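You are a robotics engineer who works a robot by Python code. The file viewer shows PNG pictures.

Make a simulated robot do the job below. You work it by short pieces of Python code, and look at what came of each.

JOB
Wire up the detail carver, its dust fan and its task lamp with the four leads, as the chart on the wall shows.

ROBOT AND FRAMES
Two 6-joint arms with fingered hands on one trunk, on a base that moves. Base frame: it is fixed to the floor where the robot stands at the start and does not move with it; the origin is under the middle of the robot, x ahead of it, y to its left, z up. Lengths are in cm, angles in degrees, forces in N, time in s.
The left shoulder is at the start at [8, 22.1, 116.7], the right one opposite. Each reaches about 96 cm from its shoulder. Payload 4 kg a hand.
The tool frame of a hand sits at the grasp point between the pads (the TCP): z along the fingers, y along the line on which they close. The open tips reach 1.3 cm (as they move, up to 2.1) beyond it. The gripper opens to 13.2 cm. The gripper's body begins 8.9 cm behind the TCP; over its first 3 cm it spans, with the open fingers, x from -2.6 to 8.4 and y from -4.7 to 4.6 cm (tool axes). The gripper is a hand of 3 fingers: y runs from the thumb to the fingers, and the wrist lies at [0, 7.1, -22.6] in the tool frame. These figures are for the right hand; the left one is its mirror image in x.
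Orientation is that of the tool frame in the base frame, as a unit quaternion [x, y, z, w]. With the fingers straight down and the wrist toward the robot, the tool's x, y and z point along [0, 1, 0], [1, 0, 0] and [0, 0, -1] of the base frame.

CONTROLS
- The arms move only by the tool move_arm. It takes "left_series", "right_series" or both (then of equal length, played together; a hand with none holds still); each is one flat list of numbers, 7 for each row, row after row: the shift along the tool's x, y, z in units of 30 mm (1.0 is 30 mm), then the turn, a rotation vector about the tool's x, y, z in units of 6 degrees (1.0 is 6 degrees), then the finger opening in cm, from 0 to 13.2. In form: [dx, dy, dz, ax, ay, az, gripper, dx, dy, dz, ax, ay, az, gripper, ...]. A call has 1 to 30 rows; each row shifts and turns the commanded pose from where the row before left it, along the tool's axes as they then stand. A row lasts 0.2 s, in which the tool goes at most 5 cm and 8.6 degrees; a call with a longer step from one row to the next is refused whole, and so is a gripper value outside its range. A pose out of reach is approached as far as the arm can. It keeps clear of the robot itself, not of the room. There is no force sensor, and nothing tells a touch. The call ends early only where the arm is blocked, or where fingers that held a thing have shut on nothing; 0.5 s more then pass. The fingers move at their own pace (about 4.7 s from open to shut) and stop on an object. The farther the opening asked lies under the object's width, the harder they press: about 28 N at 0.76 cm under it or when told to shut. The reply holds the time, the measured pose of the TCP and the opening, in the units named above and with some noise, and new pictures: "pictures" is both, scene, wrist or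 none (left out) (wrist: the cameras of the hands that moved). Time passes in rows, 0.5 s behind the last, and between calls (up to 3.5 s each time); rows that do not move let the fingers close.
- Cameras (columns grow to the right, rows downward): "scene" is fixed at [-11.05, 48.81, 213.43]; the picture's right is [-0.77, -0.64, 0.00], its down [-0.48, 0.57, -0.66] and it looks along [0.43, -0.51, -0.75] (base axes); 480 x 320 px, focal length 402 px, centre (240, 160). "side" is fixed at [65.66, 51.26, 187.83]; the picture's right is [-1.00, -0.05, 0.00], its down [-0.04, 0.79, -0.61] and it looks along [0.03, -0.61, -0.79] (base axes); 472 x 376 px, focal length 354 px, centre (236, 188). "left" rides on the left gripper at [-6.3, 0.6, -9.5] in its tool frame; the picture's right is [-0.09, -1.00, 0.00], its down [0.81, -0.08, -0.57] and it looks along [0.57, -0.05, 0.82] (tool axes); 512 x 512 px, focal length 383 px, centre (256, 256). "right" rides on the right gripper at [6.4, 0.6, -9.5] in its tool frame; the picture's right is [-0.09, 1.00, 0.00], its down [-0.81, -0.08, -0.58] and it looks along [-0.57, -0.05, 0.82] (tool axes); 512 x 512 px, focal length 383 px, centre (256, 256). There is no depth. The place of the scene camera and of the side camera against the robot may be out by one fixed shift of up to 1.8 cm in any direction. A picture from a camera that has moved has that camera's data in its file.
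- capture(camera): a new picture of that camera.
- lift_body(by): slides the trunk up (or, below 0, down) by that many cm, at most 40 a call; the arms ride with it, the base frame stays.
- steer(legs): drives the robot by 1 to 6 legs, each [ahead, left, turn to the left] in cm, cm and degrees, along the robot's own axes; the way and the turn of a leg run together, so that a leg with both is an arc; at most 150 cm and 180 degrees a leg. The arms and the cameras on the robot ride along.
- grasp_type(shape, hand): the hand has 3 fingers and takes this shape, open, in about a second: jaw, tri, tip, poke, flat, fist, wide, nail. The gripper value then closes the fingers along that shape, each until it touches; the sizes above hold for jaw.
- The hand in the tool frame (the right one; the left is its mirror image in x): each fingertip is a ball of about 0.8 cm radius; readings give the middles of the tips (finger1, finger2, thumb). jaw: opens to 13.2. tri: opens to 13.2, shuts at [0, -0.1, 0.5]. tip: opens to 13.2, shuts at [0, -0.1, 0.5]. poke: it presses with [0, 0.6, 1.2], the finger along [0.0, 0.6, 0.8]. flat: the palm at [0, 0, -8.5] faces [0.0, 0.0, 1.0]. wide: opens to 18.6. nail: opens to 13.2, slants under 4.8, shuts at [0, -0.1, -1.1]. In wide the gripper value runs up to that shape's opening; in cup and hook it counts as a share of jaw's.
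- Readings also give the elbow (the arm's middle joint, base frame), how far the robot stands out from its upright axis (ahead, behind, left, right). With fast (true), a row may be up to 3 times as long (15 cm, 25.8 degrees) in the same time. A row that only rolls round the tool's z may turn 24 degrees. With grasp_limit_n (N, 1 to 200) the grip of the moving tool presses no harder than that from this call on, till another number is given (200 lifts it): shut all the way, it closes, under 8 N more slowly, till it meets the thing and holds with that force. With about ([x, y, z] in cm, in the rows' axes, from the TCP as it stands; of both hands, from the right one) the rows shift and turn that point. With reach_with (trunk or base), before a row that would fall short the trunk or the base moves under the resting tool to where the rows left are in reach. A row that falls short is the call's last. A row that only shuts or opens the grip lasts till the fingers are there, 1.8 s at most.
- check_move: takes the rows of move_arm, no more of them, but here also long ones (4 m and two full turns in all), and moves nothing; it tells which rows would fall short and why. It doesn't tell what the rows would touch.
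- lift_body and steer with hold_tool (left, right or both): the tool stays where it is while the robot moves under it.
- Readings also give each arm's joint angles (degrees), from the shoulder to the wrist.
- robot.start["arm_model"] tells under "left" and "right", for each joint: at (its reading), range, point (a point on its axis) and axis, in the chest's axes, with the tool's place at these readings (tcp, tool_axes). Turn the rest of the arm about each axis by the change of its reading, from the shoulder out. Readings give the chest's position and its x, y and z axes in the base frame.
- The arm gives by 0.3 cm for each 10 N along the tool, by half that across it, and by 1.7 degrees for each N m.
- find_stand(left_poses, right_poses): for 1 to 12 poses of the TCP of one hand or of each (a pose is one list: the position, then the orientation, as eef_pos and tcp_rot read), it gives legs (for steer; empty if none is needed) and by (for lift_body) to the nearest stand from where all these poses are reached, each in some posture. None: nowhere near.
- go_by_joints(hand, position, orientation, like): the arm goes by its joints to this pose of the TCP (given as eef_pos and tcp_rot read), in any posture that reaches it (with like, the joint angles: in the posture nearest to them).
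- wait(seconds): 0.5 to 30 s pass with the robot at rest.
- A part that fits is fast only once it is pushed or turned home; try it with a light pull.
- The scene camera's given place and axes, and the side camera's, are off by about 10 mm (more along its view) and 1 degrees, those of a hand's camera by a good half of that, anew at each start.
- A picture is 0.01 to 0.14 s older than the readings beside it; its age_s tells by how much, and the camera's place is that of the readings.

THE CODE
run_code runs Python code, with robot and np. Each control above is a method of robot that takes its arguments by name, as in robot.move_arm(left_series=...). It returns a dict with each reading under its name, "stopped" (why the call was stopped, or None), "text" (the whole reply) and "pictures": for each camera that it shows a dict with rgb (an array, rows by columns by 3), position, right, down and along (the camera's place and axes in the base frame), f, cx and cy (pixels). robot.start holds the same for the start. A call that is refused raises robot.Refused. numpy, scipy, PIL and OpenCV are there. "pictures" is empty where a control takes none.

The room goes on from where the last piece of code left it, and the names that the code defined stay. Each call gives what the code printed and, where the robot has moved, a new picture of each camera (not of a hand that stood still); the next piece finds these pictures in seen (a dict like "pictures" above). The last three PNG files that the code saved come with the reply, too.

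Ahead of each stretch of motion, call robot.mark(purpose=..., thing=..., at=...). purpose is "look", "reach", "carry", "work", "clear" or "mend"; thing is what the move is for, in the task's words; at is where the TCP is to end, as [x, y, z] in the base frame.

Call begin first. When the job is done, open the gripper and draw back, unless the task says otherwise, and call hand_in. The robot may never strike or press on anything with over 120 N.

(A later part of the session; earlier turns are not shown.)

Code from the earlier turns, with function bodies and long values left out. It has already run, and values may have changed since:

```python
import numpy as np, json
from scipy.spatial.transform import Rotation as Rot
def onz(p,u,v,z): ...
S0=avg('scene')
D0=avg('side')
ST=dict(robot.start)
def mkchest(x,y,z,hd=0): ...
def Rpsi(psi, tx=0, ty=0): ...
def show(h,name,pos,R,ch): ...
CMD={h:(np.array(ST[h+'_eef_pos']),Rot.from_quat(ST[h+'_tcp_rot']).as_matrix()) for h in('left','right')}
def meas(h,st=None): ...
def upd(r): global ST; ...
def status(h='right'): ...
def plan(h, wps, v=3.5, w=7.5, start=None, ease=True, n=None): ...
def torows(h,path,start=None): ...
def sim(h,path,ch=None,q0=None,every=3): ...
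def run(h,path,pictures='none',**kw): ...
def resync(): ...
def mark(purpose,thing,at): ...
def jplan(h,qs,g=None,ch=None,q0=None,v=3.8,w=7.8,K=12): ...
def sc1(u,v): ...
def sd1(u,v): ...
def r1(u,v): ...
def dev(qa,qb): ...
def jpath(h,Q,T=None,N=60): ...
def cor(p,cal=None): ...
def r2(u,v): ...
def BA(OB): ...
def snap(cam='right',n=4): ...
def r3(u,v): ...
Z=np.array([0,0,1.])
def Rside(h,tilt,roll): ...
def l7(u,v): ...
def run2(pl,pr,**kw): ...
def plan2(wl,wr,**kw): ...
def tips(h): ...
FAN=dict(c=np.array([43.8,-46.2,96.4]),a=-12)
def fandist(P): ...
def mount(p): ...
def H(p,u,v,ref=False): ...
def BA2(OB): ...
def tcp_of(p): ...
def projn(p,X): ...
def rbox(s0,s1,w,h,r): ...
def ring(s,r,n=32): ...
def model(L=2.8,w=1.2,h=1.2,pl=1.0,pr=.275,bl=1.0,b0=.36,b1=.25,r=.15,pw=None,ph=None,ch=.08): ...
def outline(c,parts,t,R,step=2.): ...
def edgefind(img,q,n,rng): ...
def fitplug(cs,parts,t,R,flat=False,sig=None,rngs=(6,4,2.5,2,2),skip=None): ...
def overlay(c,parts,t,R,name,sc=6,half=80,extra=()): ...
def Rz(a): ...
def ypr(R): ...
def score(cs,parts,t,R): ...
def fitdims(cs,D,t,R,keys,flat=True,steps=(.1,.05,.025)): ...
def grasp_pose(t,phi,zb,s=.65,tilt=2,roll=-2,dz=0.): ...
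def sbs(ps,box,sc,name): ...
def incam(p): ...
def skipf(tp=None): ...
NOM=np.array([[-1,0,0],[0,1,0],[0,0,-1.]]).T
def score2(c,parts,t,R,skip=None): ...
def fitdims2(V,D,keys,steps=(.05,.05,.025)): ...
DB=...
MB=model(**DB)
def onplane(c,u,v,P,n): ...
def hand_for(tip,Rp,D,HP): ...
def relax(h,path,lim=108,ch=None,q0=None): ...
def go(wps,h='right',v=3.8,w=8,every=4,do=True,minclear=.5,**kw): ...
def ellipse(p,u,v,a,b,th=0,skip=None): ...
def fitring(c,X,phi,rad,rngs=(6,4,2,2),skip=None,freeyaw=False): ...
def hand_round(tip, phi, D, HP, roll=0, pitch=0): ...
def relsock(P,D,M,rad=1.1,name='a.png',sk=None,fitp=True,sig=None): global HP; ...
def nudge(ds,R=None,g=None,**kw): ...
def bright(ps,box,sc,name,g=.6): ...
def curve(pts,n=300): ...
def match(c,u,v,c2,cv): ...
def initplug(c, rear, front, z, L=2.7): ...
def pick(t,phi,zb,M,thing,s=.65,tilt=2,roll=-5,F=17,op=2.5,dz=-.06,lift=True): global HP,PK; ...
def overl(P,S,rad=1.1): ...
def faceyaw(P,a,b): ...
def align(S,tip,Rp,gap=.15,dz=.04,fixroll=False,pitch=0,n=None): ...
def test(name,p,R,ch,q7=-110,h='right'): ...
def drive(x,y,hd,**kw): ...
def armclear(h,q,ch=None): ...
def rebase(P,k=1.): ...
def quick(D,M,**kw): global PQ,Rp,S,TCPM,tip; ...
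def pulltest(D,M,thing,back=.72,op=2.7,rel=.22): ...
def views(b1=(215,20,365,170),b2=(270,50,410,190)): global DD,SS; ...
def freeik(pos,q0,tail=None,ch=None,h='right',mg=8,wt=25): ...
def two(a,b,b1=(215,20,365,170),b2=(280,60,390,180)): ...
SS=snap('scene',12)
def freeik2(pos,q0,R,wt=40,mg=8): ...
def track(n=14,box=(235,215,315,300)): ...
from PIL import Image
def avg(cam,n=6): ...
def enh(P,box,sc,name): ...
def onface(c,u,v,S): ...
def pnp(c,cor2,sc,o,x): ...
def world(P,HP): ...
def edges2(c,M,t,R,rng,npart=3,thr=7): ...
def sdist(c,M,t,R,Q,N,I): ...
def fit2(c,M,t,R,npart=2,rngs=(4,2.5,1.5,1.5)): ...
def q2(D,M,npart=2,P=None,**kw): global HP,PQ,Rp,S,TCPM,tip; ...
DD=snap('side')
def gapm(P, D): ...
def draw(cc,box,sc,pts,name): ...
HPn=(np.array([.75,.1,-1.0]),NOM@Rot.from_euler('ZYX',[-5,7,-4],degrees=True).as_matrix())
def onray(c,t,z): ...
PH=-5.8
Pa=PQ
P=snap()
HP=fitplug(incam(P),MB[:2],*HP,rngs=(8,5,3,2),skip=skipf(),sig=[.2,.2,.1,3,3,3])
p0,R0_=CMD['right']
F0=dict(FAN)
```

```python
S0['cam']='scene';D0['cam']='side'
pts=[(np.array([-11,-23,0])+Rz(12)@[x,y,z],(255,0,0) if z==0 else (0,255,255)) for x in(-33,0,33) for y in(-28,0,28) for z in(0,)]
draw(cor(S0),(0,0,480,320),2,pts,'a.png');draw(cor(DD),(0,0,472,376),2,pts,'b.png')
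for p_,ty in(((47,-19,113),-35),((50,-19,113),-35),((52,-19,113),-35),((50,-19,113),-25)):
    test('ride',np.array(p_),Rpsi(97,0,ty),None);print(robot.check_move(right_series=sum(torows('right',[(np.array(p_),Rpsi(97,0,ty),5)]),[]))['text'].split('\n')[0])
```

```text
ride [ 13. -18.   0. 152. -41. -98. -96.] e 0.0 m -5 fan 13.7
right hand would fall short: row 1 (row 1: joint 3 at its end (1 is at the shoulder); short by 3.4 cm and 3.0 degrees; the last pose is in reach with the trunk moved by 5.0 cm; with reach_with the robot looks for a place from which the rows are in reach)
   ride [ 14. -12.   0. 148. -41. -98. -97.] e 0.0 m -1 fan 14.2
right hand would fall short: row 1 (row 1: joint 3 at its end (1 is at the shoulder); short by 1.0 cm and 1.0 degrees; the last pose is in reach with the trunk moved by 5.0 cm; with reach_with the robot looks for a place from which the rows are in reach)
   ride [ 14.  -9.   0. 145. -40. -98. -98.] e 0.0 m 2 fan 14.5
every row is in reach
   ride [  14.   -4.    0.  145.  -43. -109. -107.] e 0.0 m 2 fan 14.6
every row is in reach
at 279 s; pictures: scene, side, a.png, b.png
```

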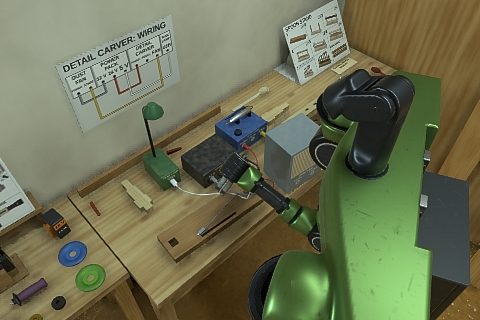

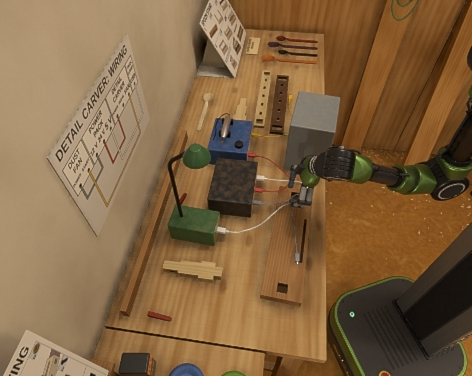

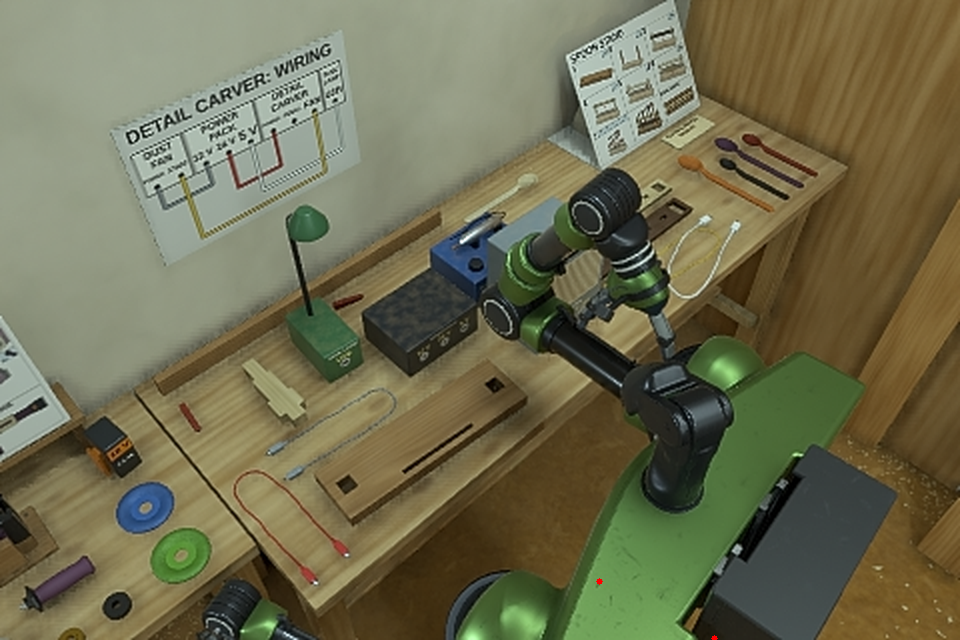

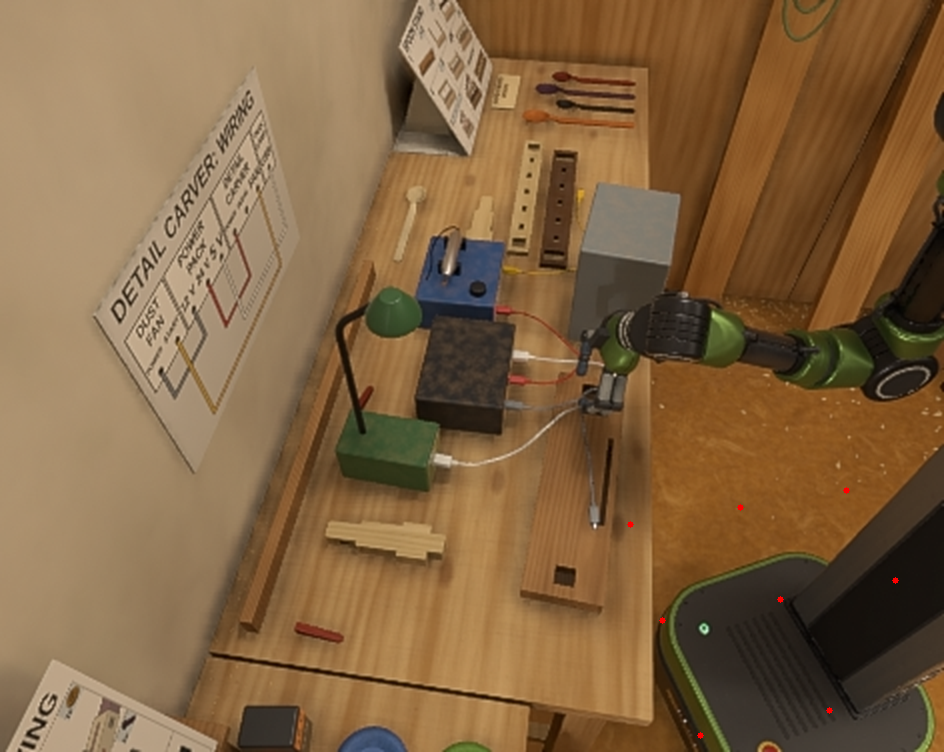

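```python
mark('reach','dust fan, to slide it back',[34,-45,88.8])
drive(-10,-22,10,hold_tool='right')
FAN.update(F0)
go([((42,-21,97.5),Rpsi(95,0,-22),4.7),((32.5,-29,94),Rpsi(90,0,-23),4.7),((31.5,-39,90.5),Rpsi(88,0,-25),4.7),((33,-44.7,88.3),Rpsi(88,0,-25),4.7)])
P=snap();Image.fromarray(P['rgb']).rotate(180).resize((1024,1024),Image.LANCZOS).save('a.png');views((200,80,380,320),(150,100,330,290))
```

```text
right t 284.4 pos [ 52.64 -16.6   99.18] err [0. 0. 0.] rot err [0. 0. 0.] grip 4.4 q [-26.7, 22.4, 0.0, 84.2, -46.4, -103.8, -67.8] chest [-9.84, -21.73, 147.13] base [-10.52, -21.73, 9.9] 
  tips [[1.17, 3.1, -1.02], [-1.18, 3.0, -1.02], [-0.04, -3.08, -1.13]]
0 [ 51.  -17.1  99. ] [ -27.   20.    0.   88.  -47. -105.  -68.] e 0.0 m 10 elb [ 15. -32. 113.] wr [ 41. -12. 120.]
4 [ 38.6 -23.   96.7] [ -33.   -3.    0.  112.  -48. -107.  -61.] e 0.0 m 8 elb [  3. -41. 110.] wr [ 28. -18. 117.]
8 [ 31.8 -33.5  92.4] [ -27.  -19.    0.  119.  -46. -104.  -54.] e 0.0 m 11 elb [ -5. -47. 110.] wr [ 22. -27. 113.]
12 [ 33.  -44.7  88.3] [ -2. -24.   0. 116. -45. -83. -64.] e 0.0 m 31 elb [-10. -45. 111.] wr [ 24. -37. 109.]
rows 13 margin 7.2 arm-fan 2.2 every row is in reach
right t 287.5 pos [ 32.89 -44.75  88.3 ] err [-0.11 -0.05  0.  ] rot err [ 0.22 -0.07 -0.06] grip 4.6 q [-2.1, -24.2, 0.0, 116.2, -44.9, -82.3, -64.1] chest [-10.0, -21.87, 147.09] base [-10.52, -21.72, 9.9] 
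  tips [[1.17, 3.1, -1.02], [-1.25, 3.06, -1.0], [0.0, -3.21, -1.16]]
at 288 s; pictures: scene, right, left, side, a.png, b.png, c.png
```

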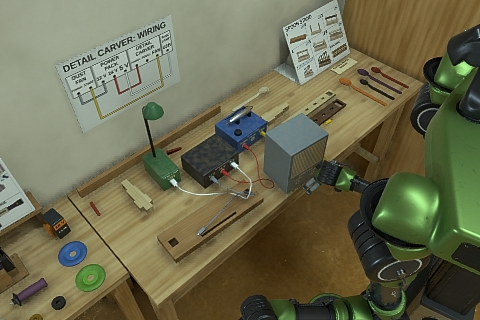

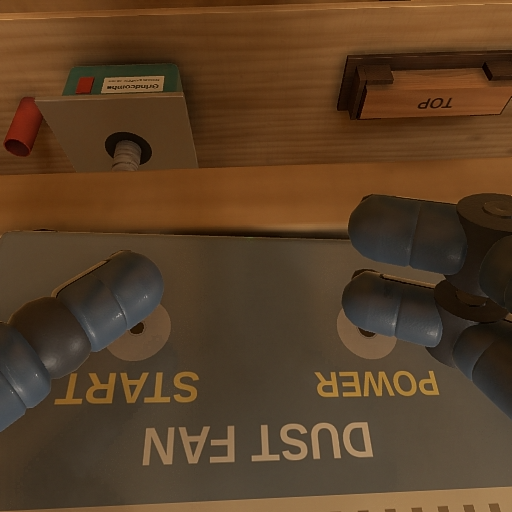

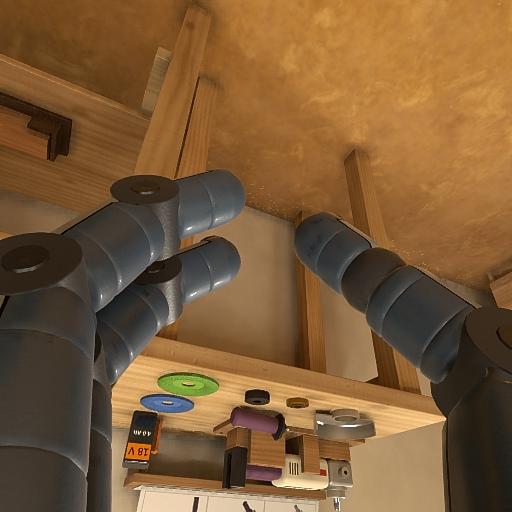

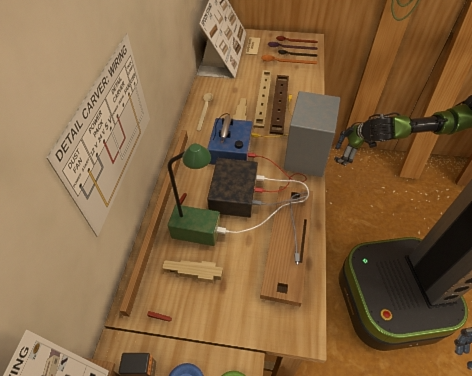

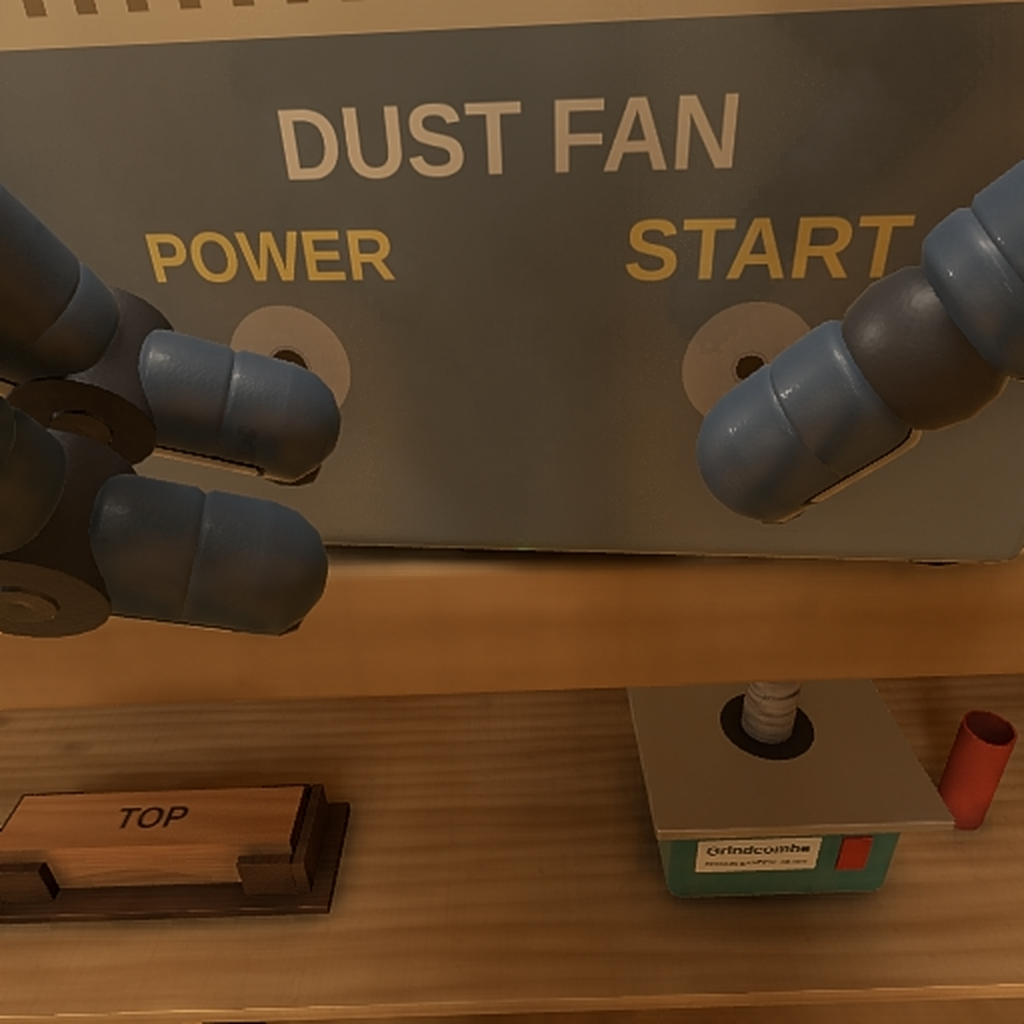

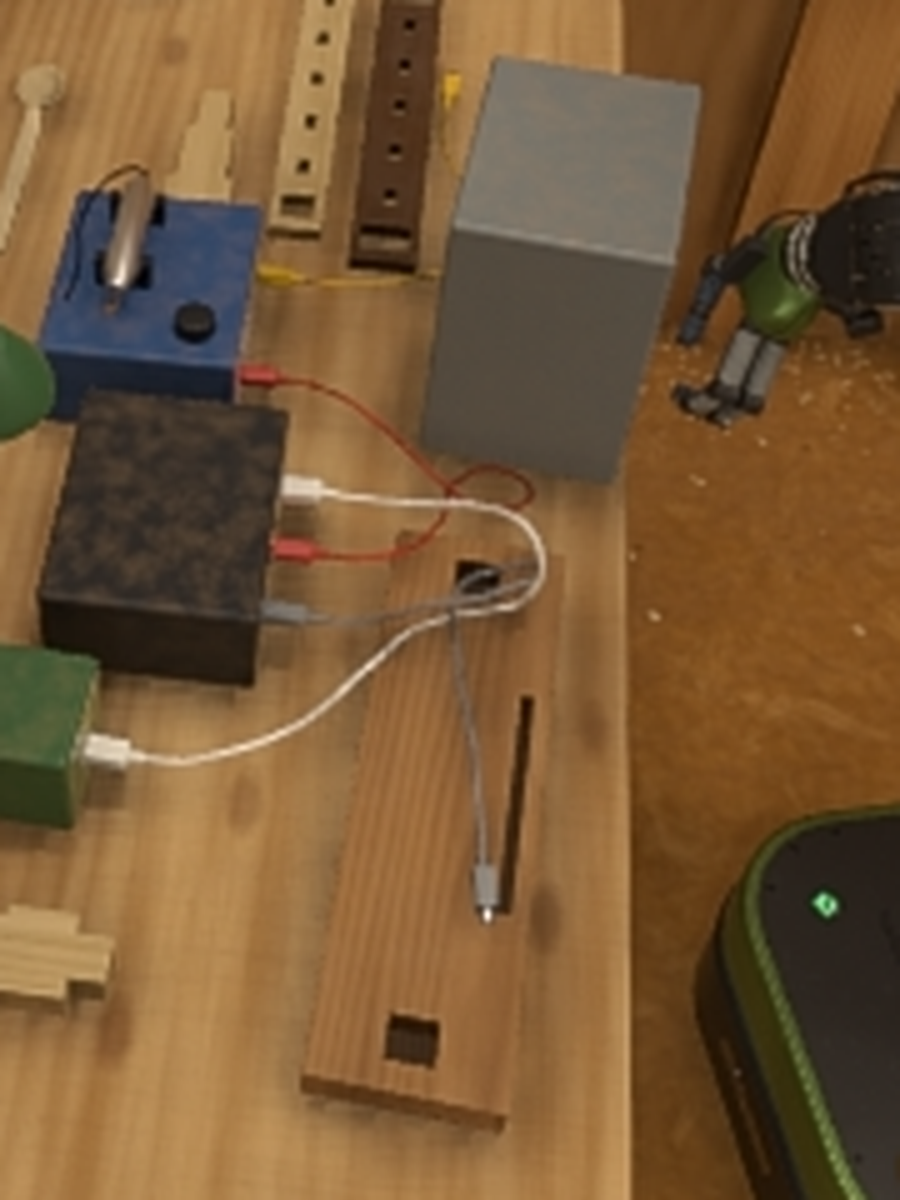

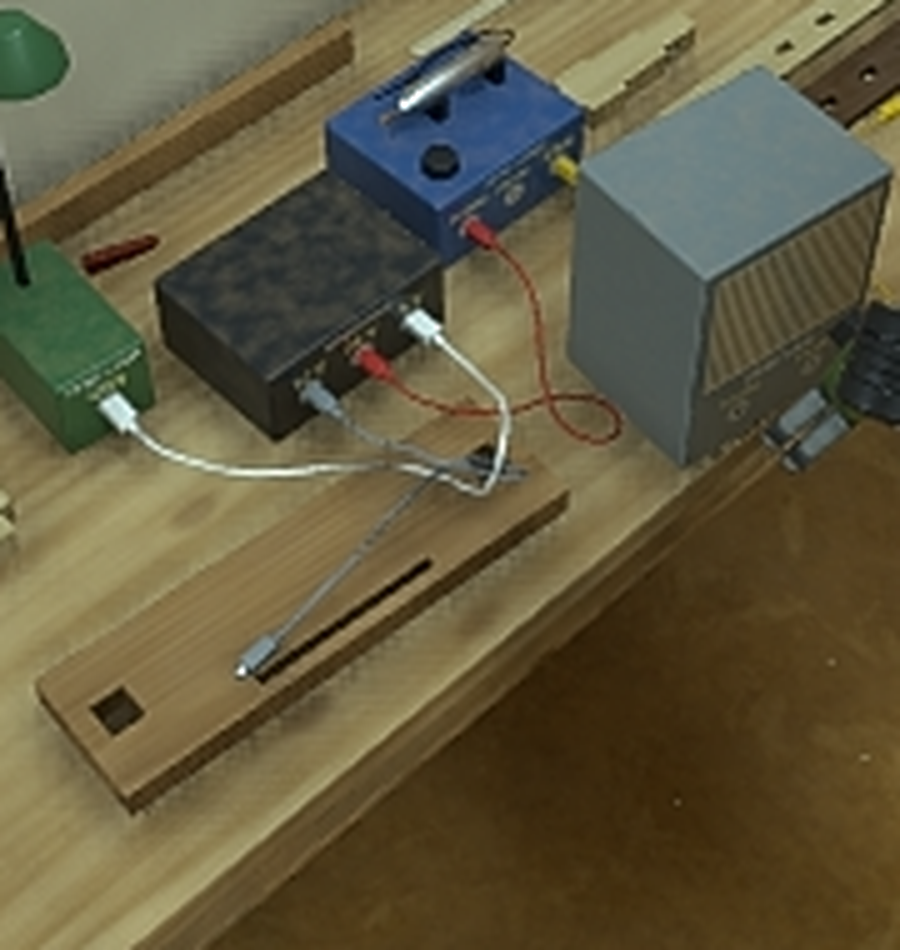

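```python
BX=[rbox(-7.5,7.5,19,23,.3)]
def fanpose(cs,c0,a0,skip=None,name=None):
    t,R=fitplug([cor(x) for x in cs],BX,np.array([*c0[:2],96.45]),Rz(a0),sig=[3,3,.02,.01,.01,10],rngs=(4,3,2,1.5),skip=skip)
    if name: overlay(cor(cs[0]),BX,t,R,name,sc=7,half=60)
    return t,ypr(R)[0]
FO=fanpose([D0,S0],(55.8,-48.05),-5.9,name='a.png');FC=fanpose([DD,SS],(43.8,-46.2),-12,name='b.png');print(FO,FC)
c=cor(P);sf=skipf()
fn=Rz(-12)[:,0];fc=np.array([*FC[0][:2],89.3])-7.5*fn
a=fitring(c,onplane(c,367,330,fc,fn),-12,1.1,skip=lambda q:q[1]<338 and q[0]>341);b=fitring(c,onplane(c,137,328,fc,fn),-12,1.1,skip=lambda q:q[0]+q[1]<468);print(a,b,(a+b)/2,fc,np.degrees(np.arctan2(*(a-b)[1::-1]))-90,np.linalg.norm(a-b))
```

```text
fit n 214 median px 0.2
fit n 234 median px 0.15
(array([ 55.93, -48.23,  96.45]), np.float64(-5.498137788967156)) (array([ 43.89, -46.91,  96.45]), np.float64(-12.41698040679609))
ring [ 37.41 -41.16  89.23 -12.  ] n 50 med 0.08
ring [ 35.62 -48.96  89.24 -12.  ] n 43 med 0.05
[ 37.41 -41.16  89.23] [ 35.62 -48.96  89.24] [ 36.51 -45.06  89.24] [ 36.56 -45.35  89.3 ] -12.917445165321354 8.003222811437524
at 288 s; pictures: a.png, b.png
```

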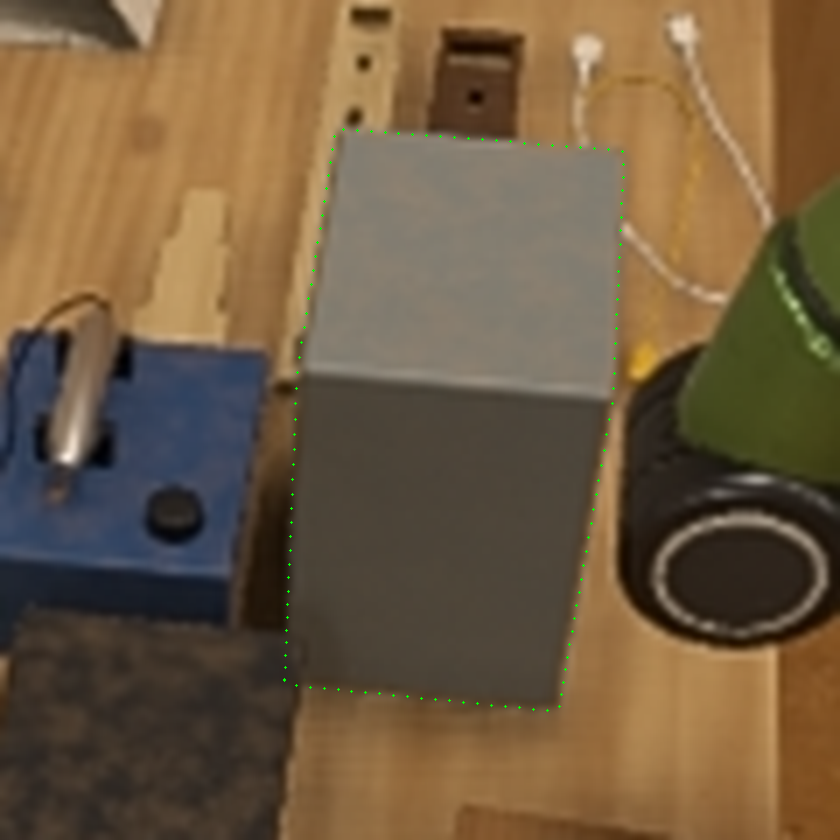

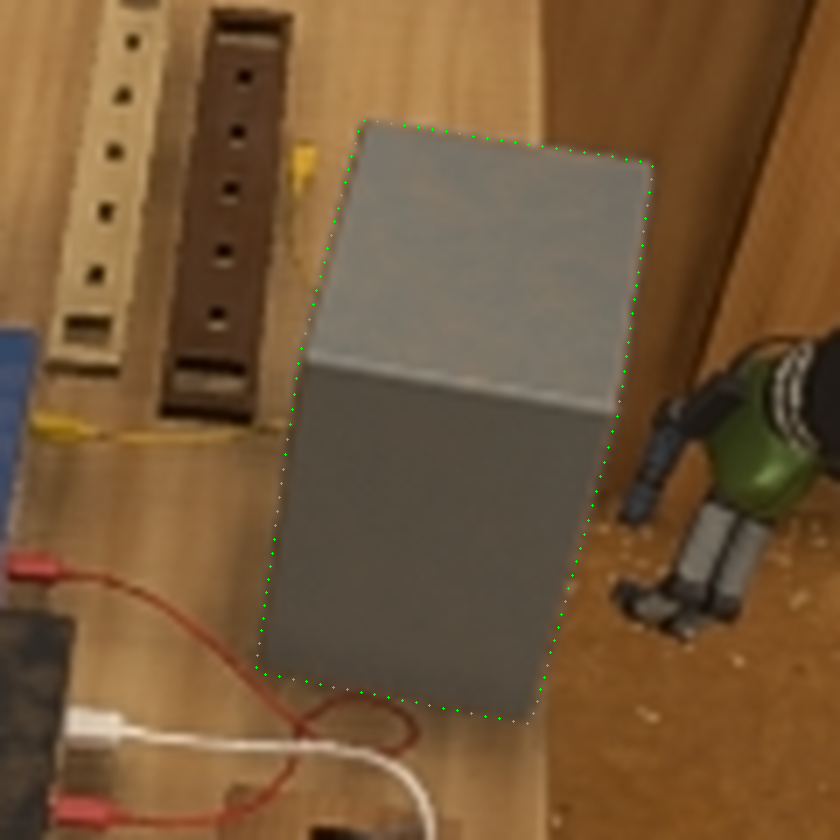

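```python
DF0=DD;SF0=SS
mark('work','dust fan, slide it back toward its place',[44.4,-46,87.2])
pr=plan('right',[((35.3,-45.2,87.2),Rpsi(88.3,0,-25))],v=1.3,ease=False)
pr+=plan('right',[((41.3,-45.8,87.2),Rpsi(93.5,0,-25))],v=.6,start=pr[-1][:2])
run('right',pr)
views((220,80,350,200),(220,100,340,210));FC=fanpose([DD,SS],(48.7,-46.9),-9,name='a.png');print(FC)
```

```text
right t 290.9 pos [ 40.37 -45.84  87.09] err [-0.93 -0.04 -0.11] rot err [ 0.09  0.41 -0.78] grip 4.76 q [4.5, -13.5, 0.0, 106.0, -42.7, -75.3, -73.3] chest [-10.27, -21.89, 147.07] base [-10.52, -21.72, 9.9] 
  tips [[1.17, 3.1, -1.02], [-1.21, 3.04, -1.12], [0.02, -3.44, -1.26]]
fit n 225 median px 0.22
(array([ 48.7 , -47.29,  96.45]), np.float64(-5.662086269484497))
at 291 s; pictures: scene, right, side, b.png, c.png, a.png
```

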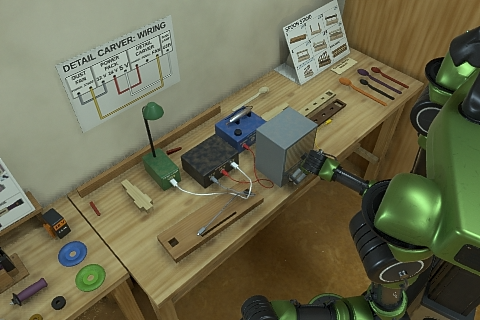

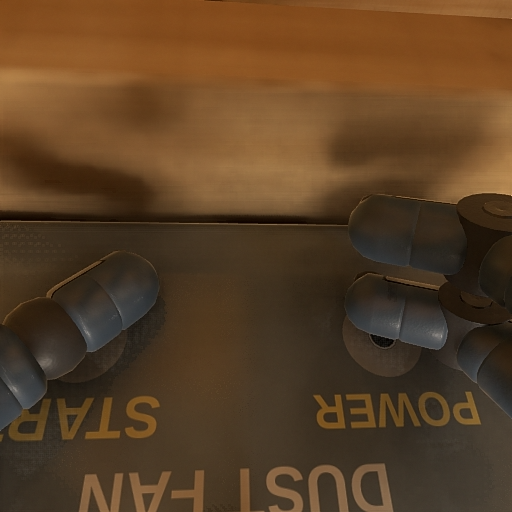

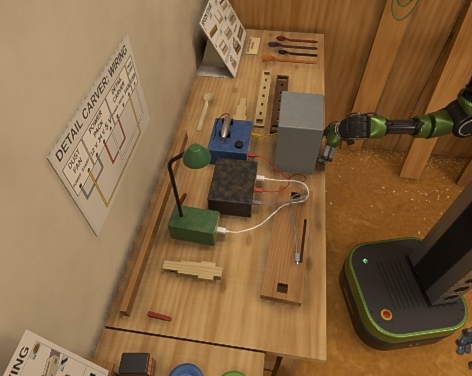

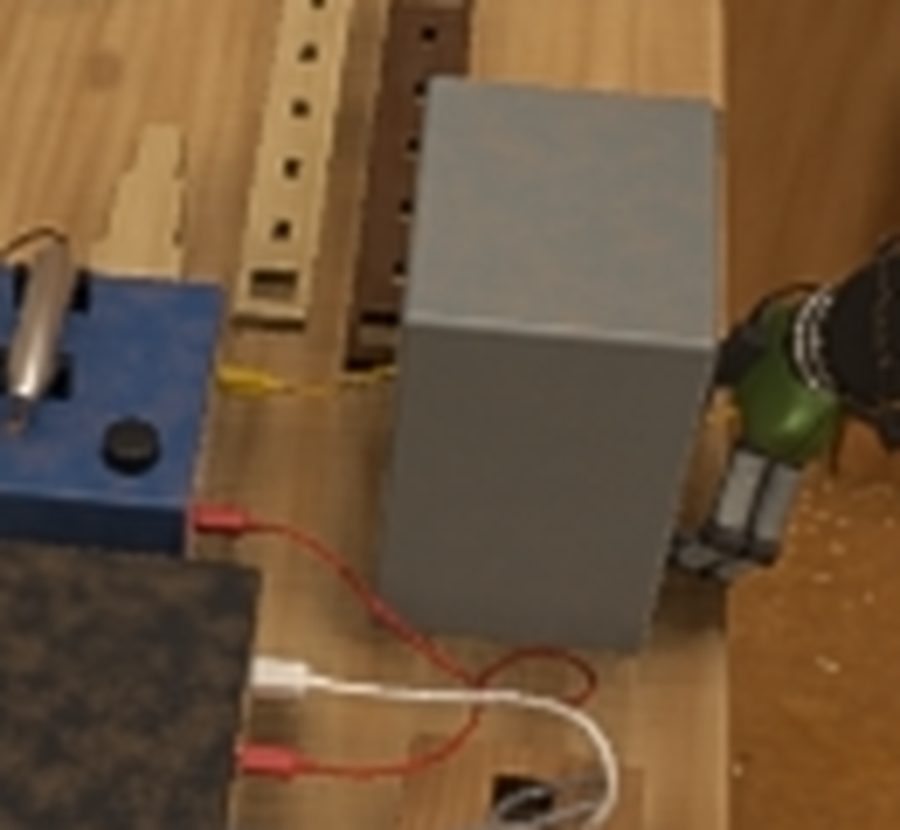

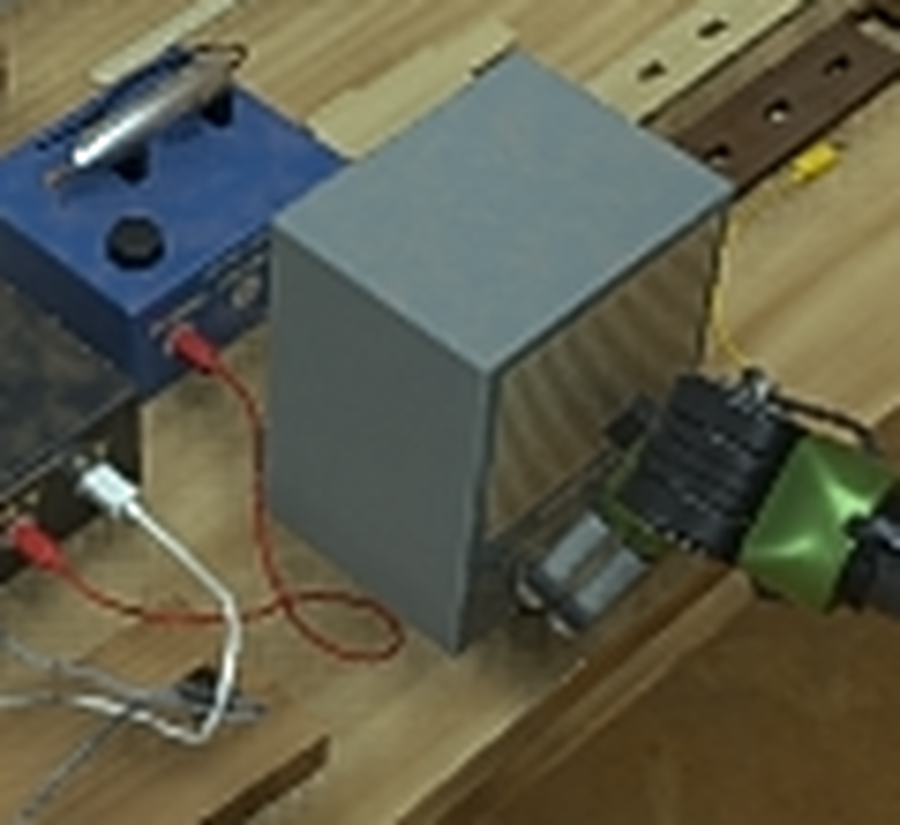

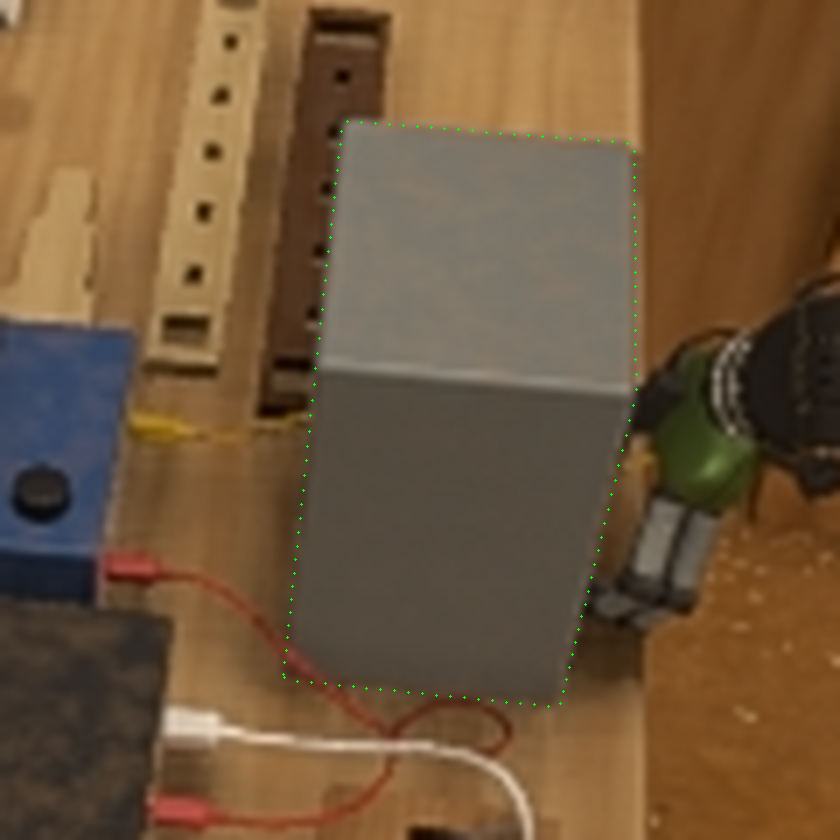

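```python
run('right',plan('right',[((44.6,-45.7,87.2),Rpsi(93.3,0,-25))],v=.55))
views((220,80,350,200),(220,100,340,210));FC=fanpose([DD,SS],(52,-47.2),-5.7,name='a.png');print(FC,FC[0]-FO[0],np.linalg.norm(FC[0]-FO[0]))
sbs([DF0,DD],(240,125,280,170),14,'a.png')
```

```text
right t 293.2 pos [ 43.59 -45.77  87.04] err [-1.01 -0.07 -0.16] rot err [ 0.24  0.41 -0.19] grip 4.64 q [5.1, -8.5, 0.0, 101.5, -42.4, -74.9, -74.3] chest [-10.28, -21.86, 147.07] base [-10.52, -21.72, 9.9] 
  tips [[1.17, 3.1, -1.02], [-1.21, 3.04, -1.12], [0.01, -3.19, -1.23]]
fit n 222 median px 0.23
(array([ 52.01, -47.42,  96.45]), np.float64(-5.629149103977949)) [-3.92  0.8   0.  ] 4.005322432732345
at 293 s; pictures: scene, right, side, b.png, c.png, a.png
```

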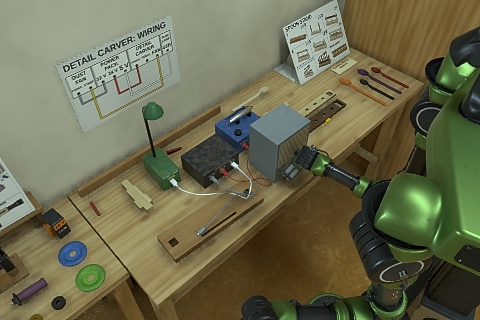

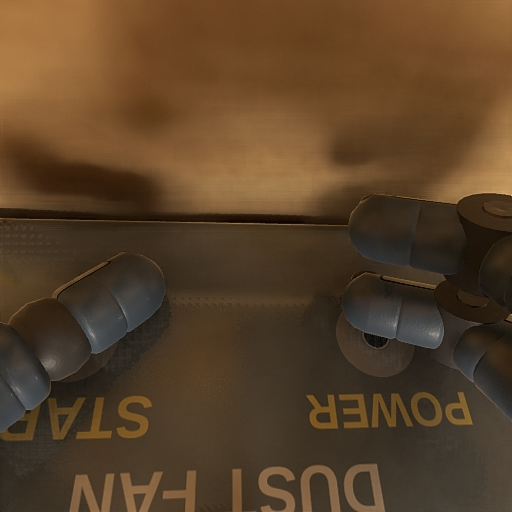

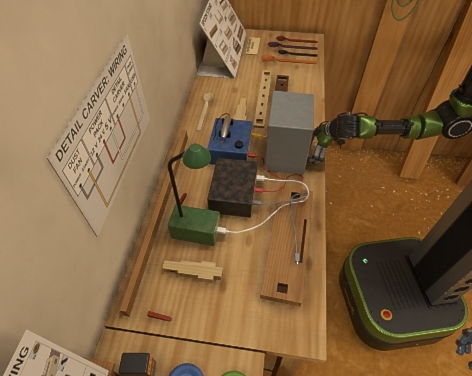

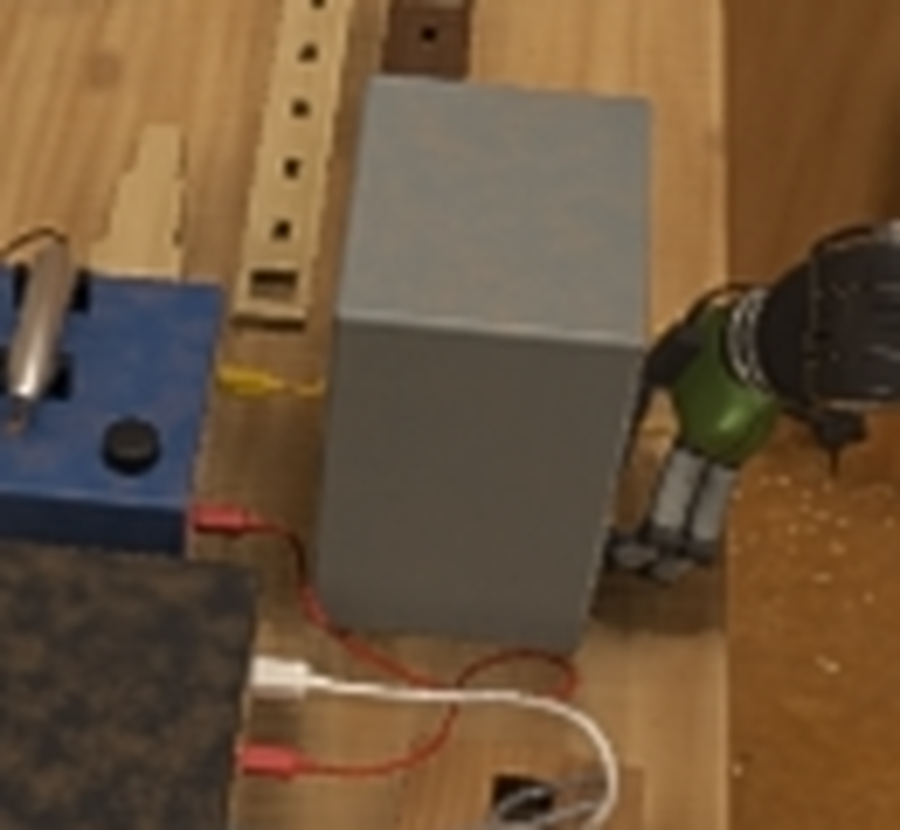

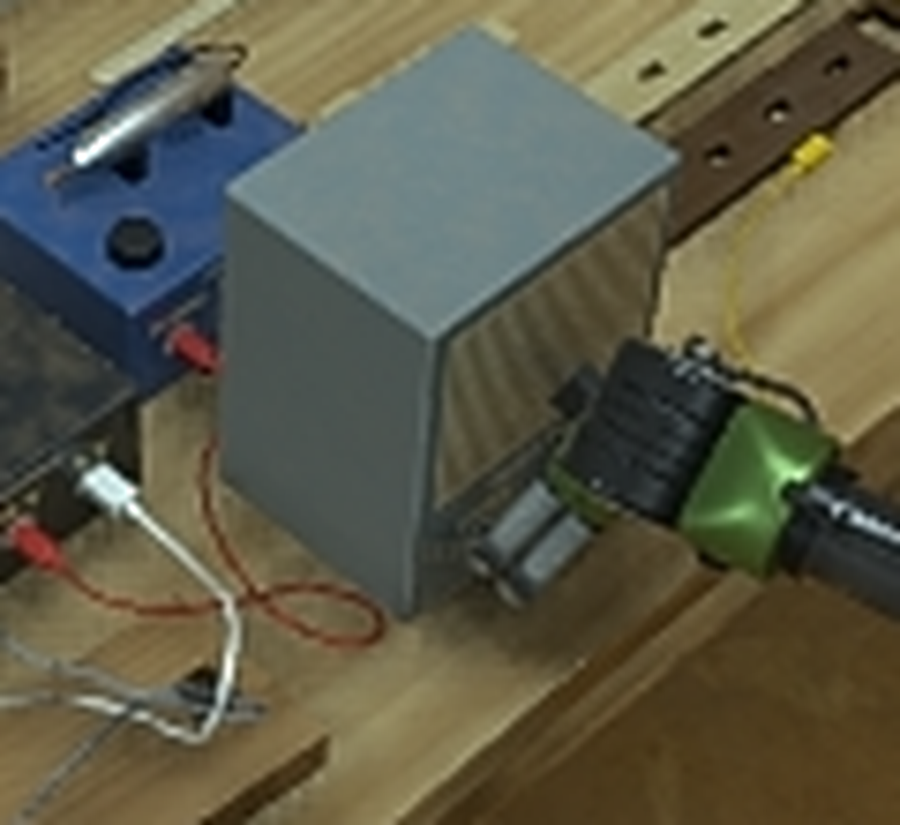

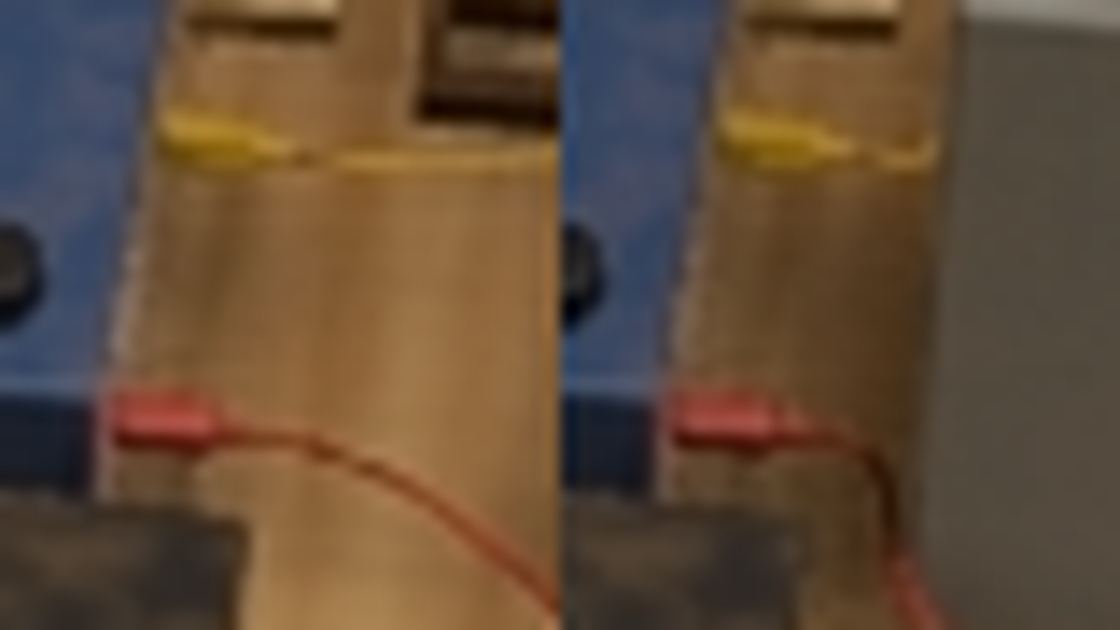

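```python
FAN.update(c=np.array([52.0,-47.2,96.4]),a=-5.7);DF1=DD
cd,cs_=cor(DD),cor(SS)
t,R=fitplug([cd,cs_],MB,onz(cd,297,254.5,88.8),Rz(92),sig=[1,1,.05,.01,.01,10],rngs=(3,2,2,1.5));print(t,ypr(R));phi=ypr(R)[0]
pg,Rg=grasp_pose(t,phi,88.15,.6,7,-4);mark('reach','free grey plug',pg)
go([((40.5,-44,89.5),Rpsi(93,0,-24),4.2),((38,-33,96),Rpsi(112,0,-17),3.),((42,-23,100),Rpsi(135,-2,-12),2.5)],minclear=-1.5)
PC=snap();Image.fromarray(PC['rgb']).resize((1024,1024),Image.LANCZOS).save('b.png')
go([((48.5,-8,97),Rpsi(168,-3,-8),2.5),(pg+3.5*Z,Rg,2.5)])
P=snap();c=cor(P);t,R=fitplug(c,MB,t,R,flat=True,rngs=(12,8,5,3,2),skip=skipf());print(t,ypr(R));overlay(c,MB,t,R,'a.png',sc=5,half=95)
```

```text
fit n 19 median px 0.57
[50.6  -1.85 88.8 ] [91.04 -0.    0.  ]
0 [ 42.8 -45.2  88. ] [  4. -10.   0. 104. -43. -77. -74.] e 0.0 m 38 elb [ -1. -43. 110.] wr [ 33. -39. 109.]
4 [ 38.  -34.3  95.4] [-14. -11.   0. 119. -41. -93. -88.] e 0.0 m 22 elb [ -2. -44. 110.] wr [ 29. -30. 117.]
8 [ 42. -23. 100.] [ -22.    4.    0.  113.  -34.  -95. -109.] e 0.0 m 20 elb [  7. -39. 110.] wr [ 34. -22. 122.]
rows 9 margin 19.3 arm-fan 0.7 every row is in reach
right t 295.6 pos [ 42.07 -22.88  99.82] err [ 0.07  0.12 -0.18] rot err [-0.11 -0.07  0.13] grip 2.43 q [-21.9, 3.7, 0.0, 113.5, -34.6, -95.2, -108.6] chest [-9.88, -21.81, 147.17] base [-10.52, -21.72, 9.9] 
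  tips [[1.2, 1.98, -1.1], [-1.28, 1.95, -1.07], [-0.01, -2.13, -1.17]]
0 [ 42.9 -21.2 100. ] [ -23.    6.    0.  110.  -34.  -94. -111.] e 0.0 m 21 elb [  8. -38. 110.] wr [ 35. -20. 122.]
4 [48.5 -8.1 97. ] [ -28.   22.    0.   83.  -24.  -77. -127.] e 0.0 m 38 elb [ 16. -31. 114.] wr [ 42. -10. 120.]
7 [50.5 -1.1 91.5] [ -31.   33.    0.   57.  -21.  -60. -131.] e 0.0 m 41 elb [ 19. -27. 118.] wr [ 45.  -4. 114.]
rows 8 margin 21.2 arm-fan 10.2 every row is in reach
right t 297.7 pos [50.53 -0.97 91.52] err [0.07 0.15 0.04] rot err [-0.24 -0.07 -0.22] grip 2.43 q [-31.5, 32.8, 0.0, 58.2, -21.2, -60.5, -131.0] chest [-9.83, -21.67, 147.11] base [-10.52, -21.72, 9.9] 
  tips [[1.2, 1.98, -1.1], [-1.28, 1.95, -1.07], [-0.01, -2.13, -1.17]]
fit n 133 median px 0.27
[50.87 -1.89 88.75] [90.45  0.    0.  ]
at 298 s; pictures: scene, right, side, b.png, a.png
```

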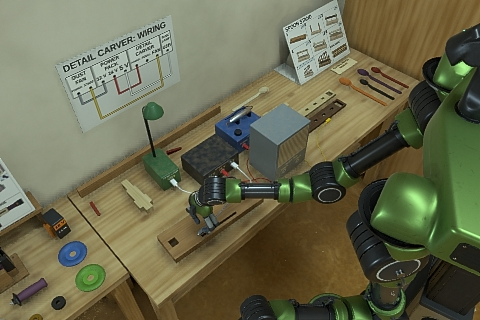

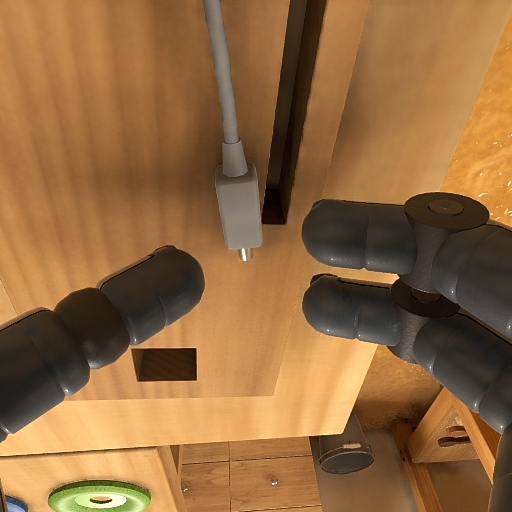

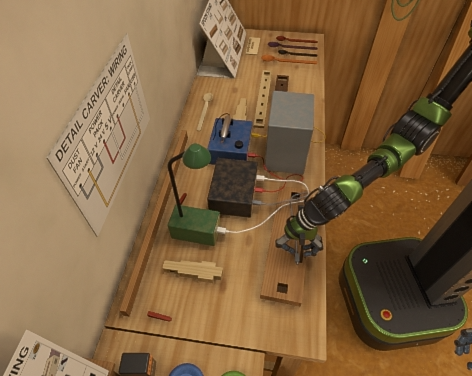

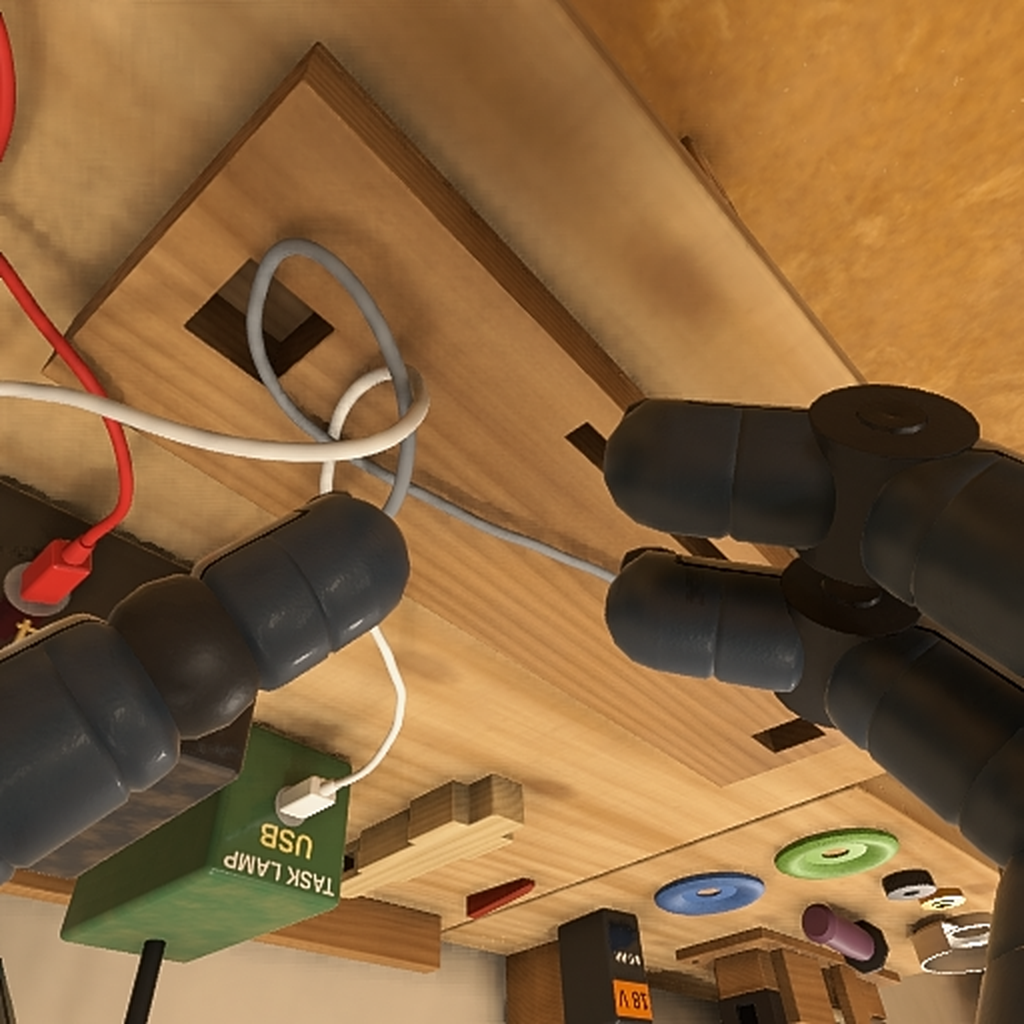

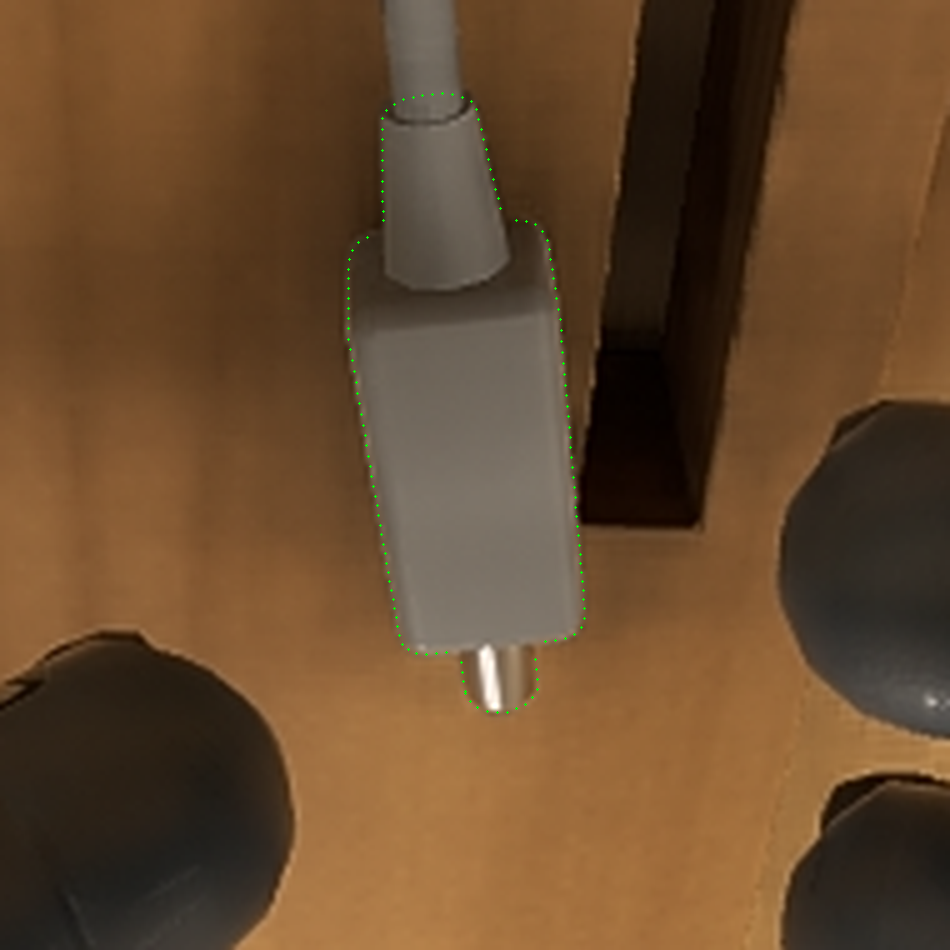

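```python
tg=onray(c,t,88.85);off=(tcp_of(P)[0]-CMD['right'][0])*[1,1,0];print(tg,off)
pick(tg-off,ypr(R)[0],88.15,MB,'free grey plug',s=.55,tilt=7,roll=-3.5,F=17,op=2.2,dz=-.1)
HP=fitplug(incam(PK),MB,np.array([.7,0,-.9]),NOM@Rot.from_euler('ZYX',[-4,7,-5],degrees=True).as_matrix(),rngs=(6,4,2,2),skip=skipf());print(HP[0],ypr(NOM.T@HP[1]));overlay(incam(PK),MB,*HP,'a.png',sc=5,half=95)
print([(np.array(x)-HP[0])@HP[1] for x in ST['right_fingertips']])
```

```text
[50.87 -1.95 88.85] [ 0.1   0.28 -0.  ]
right t 301.9 pos [50.73 -1.55 91.21] err [ 0.08 -0.    0.02] rot err [ 0.07  0.13 -0.15] grip 0.86 q [-31.0, 31.8, 0.0, 59.1, -21.4, -60.0, -130.8] chest [-9.84, -21.68, 147.11] base [-10.52, -21.72, 9.9] 
  tips [[1.27, 0.99, -1.24], [-1.17, 1.06, -1.07], [-0.04, -1.22, -1.4]]
fit n 64 median px 0.17
[ 0.35 -0.   -0.81] [-6.48  5.12 -8.67]
fit n 63 median px 0.25
[ 0.4   0.   -0.92] [-6.58  6.5  -8.47]
[array([-1.  ,  0.84,  0.33]), array([1.42, 1.17, 0.49]), array([ 0.52, -1.23,  0.36])]
at 302 s; pictures: scene, right, side, a.png
```

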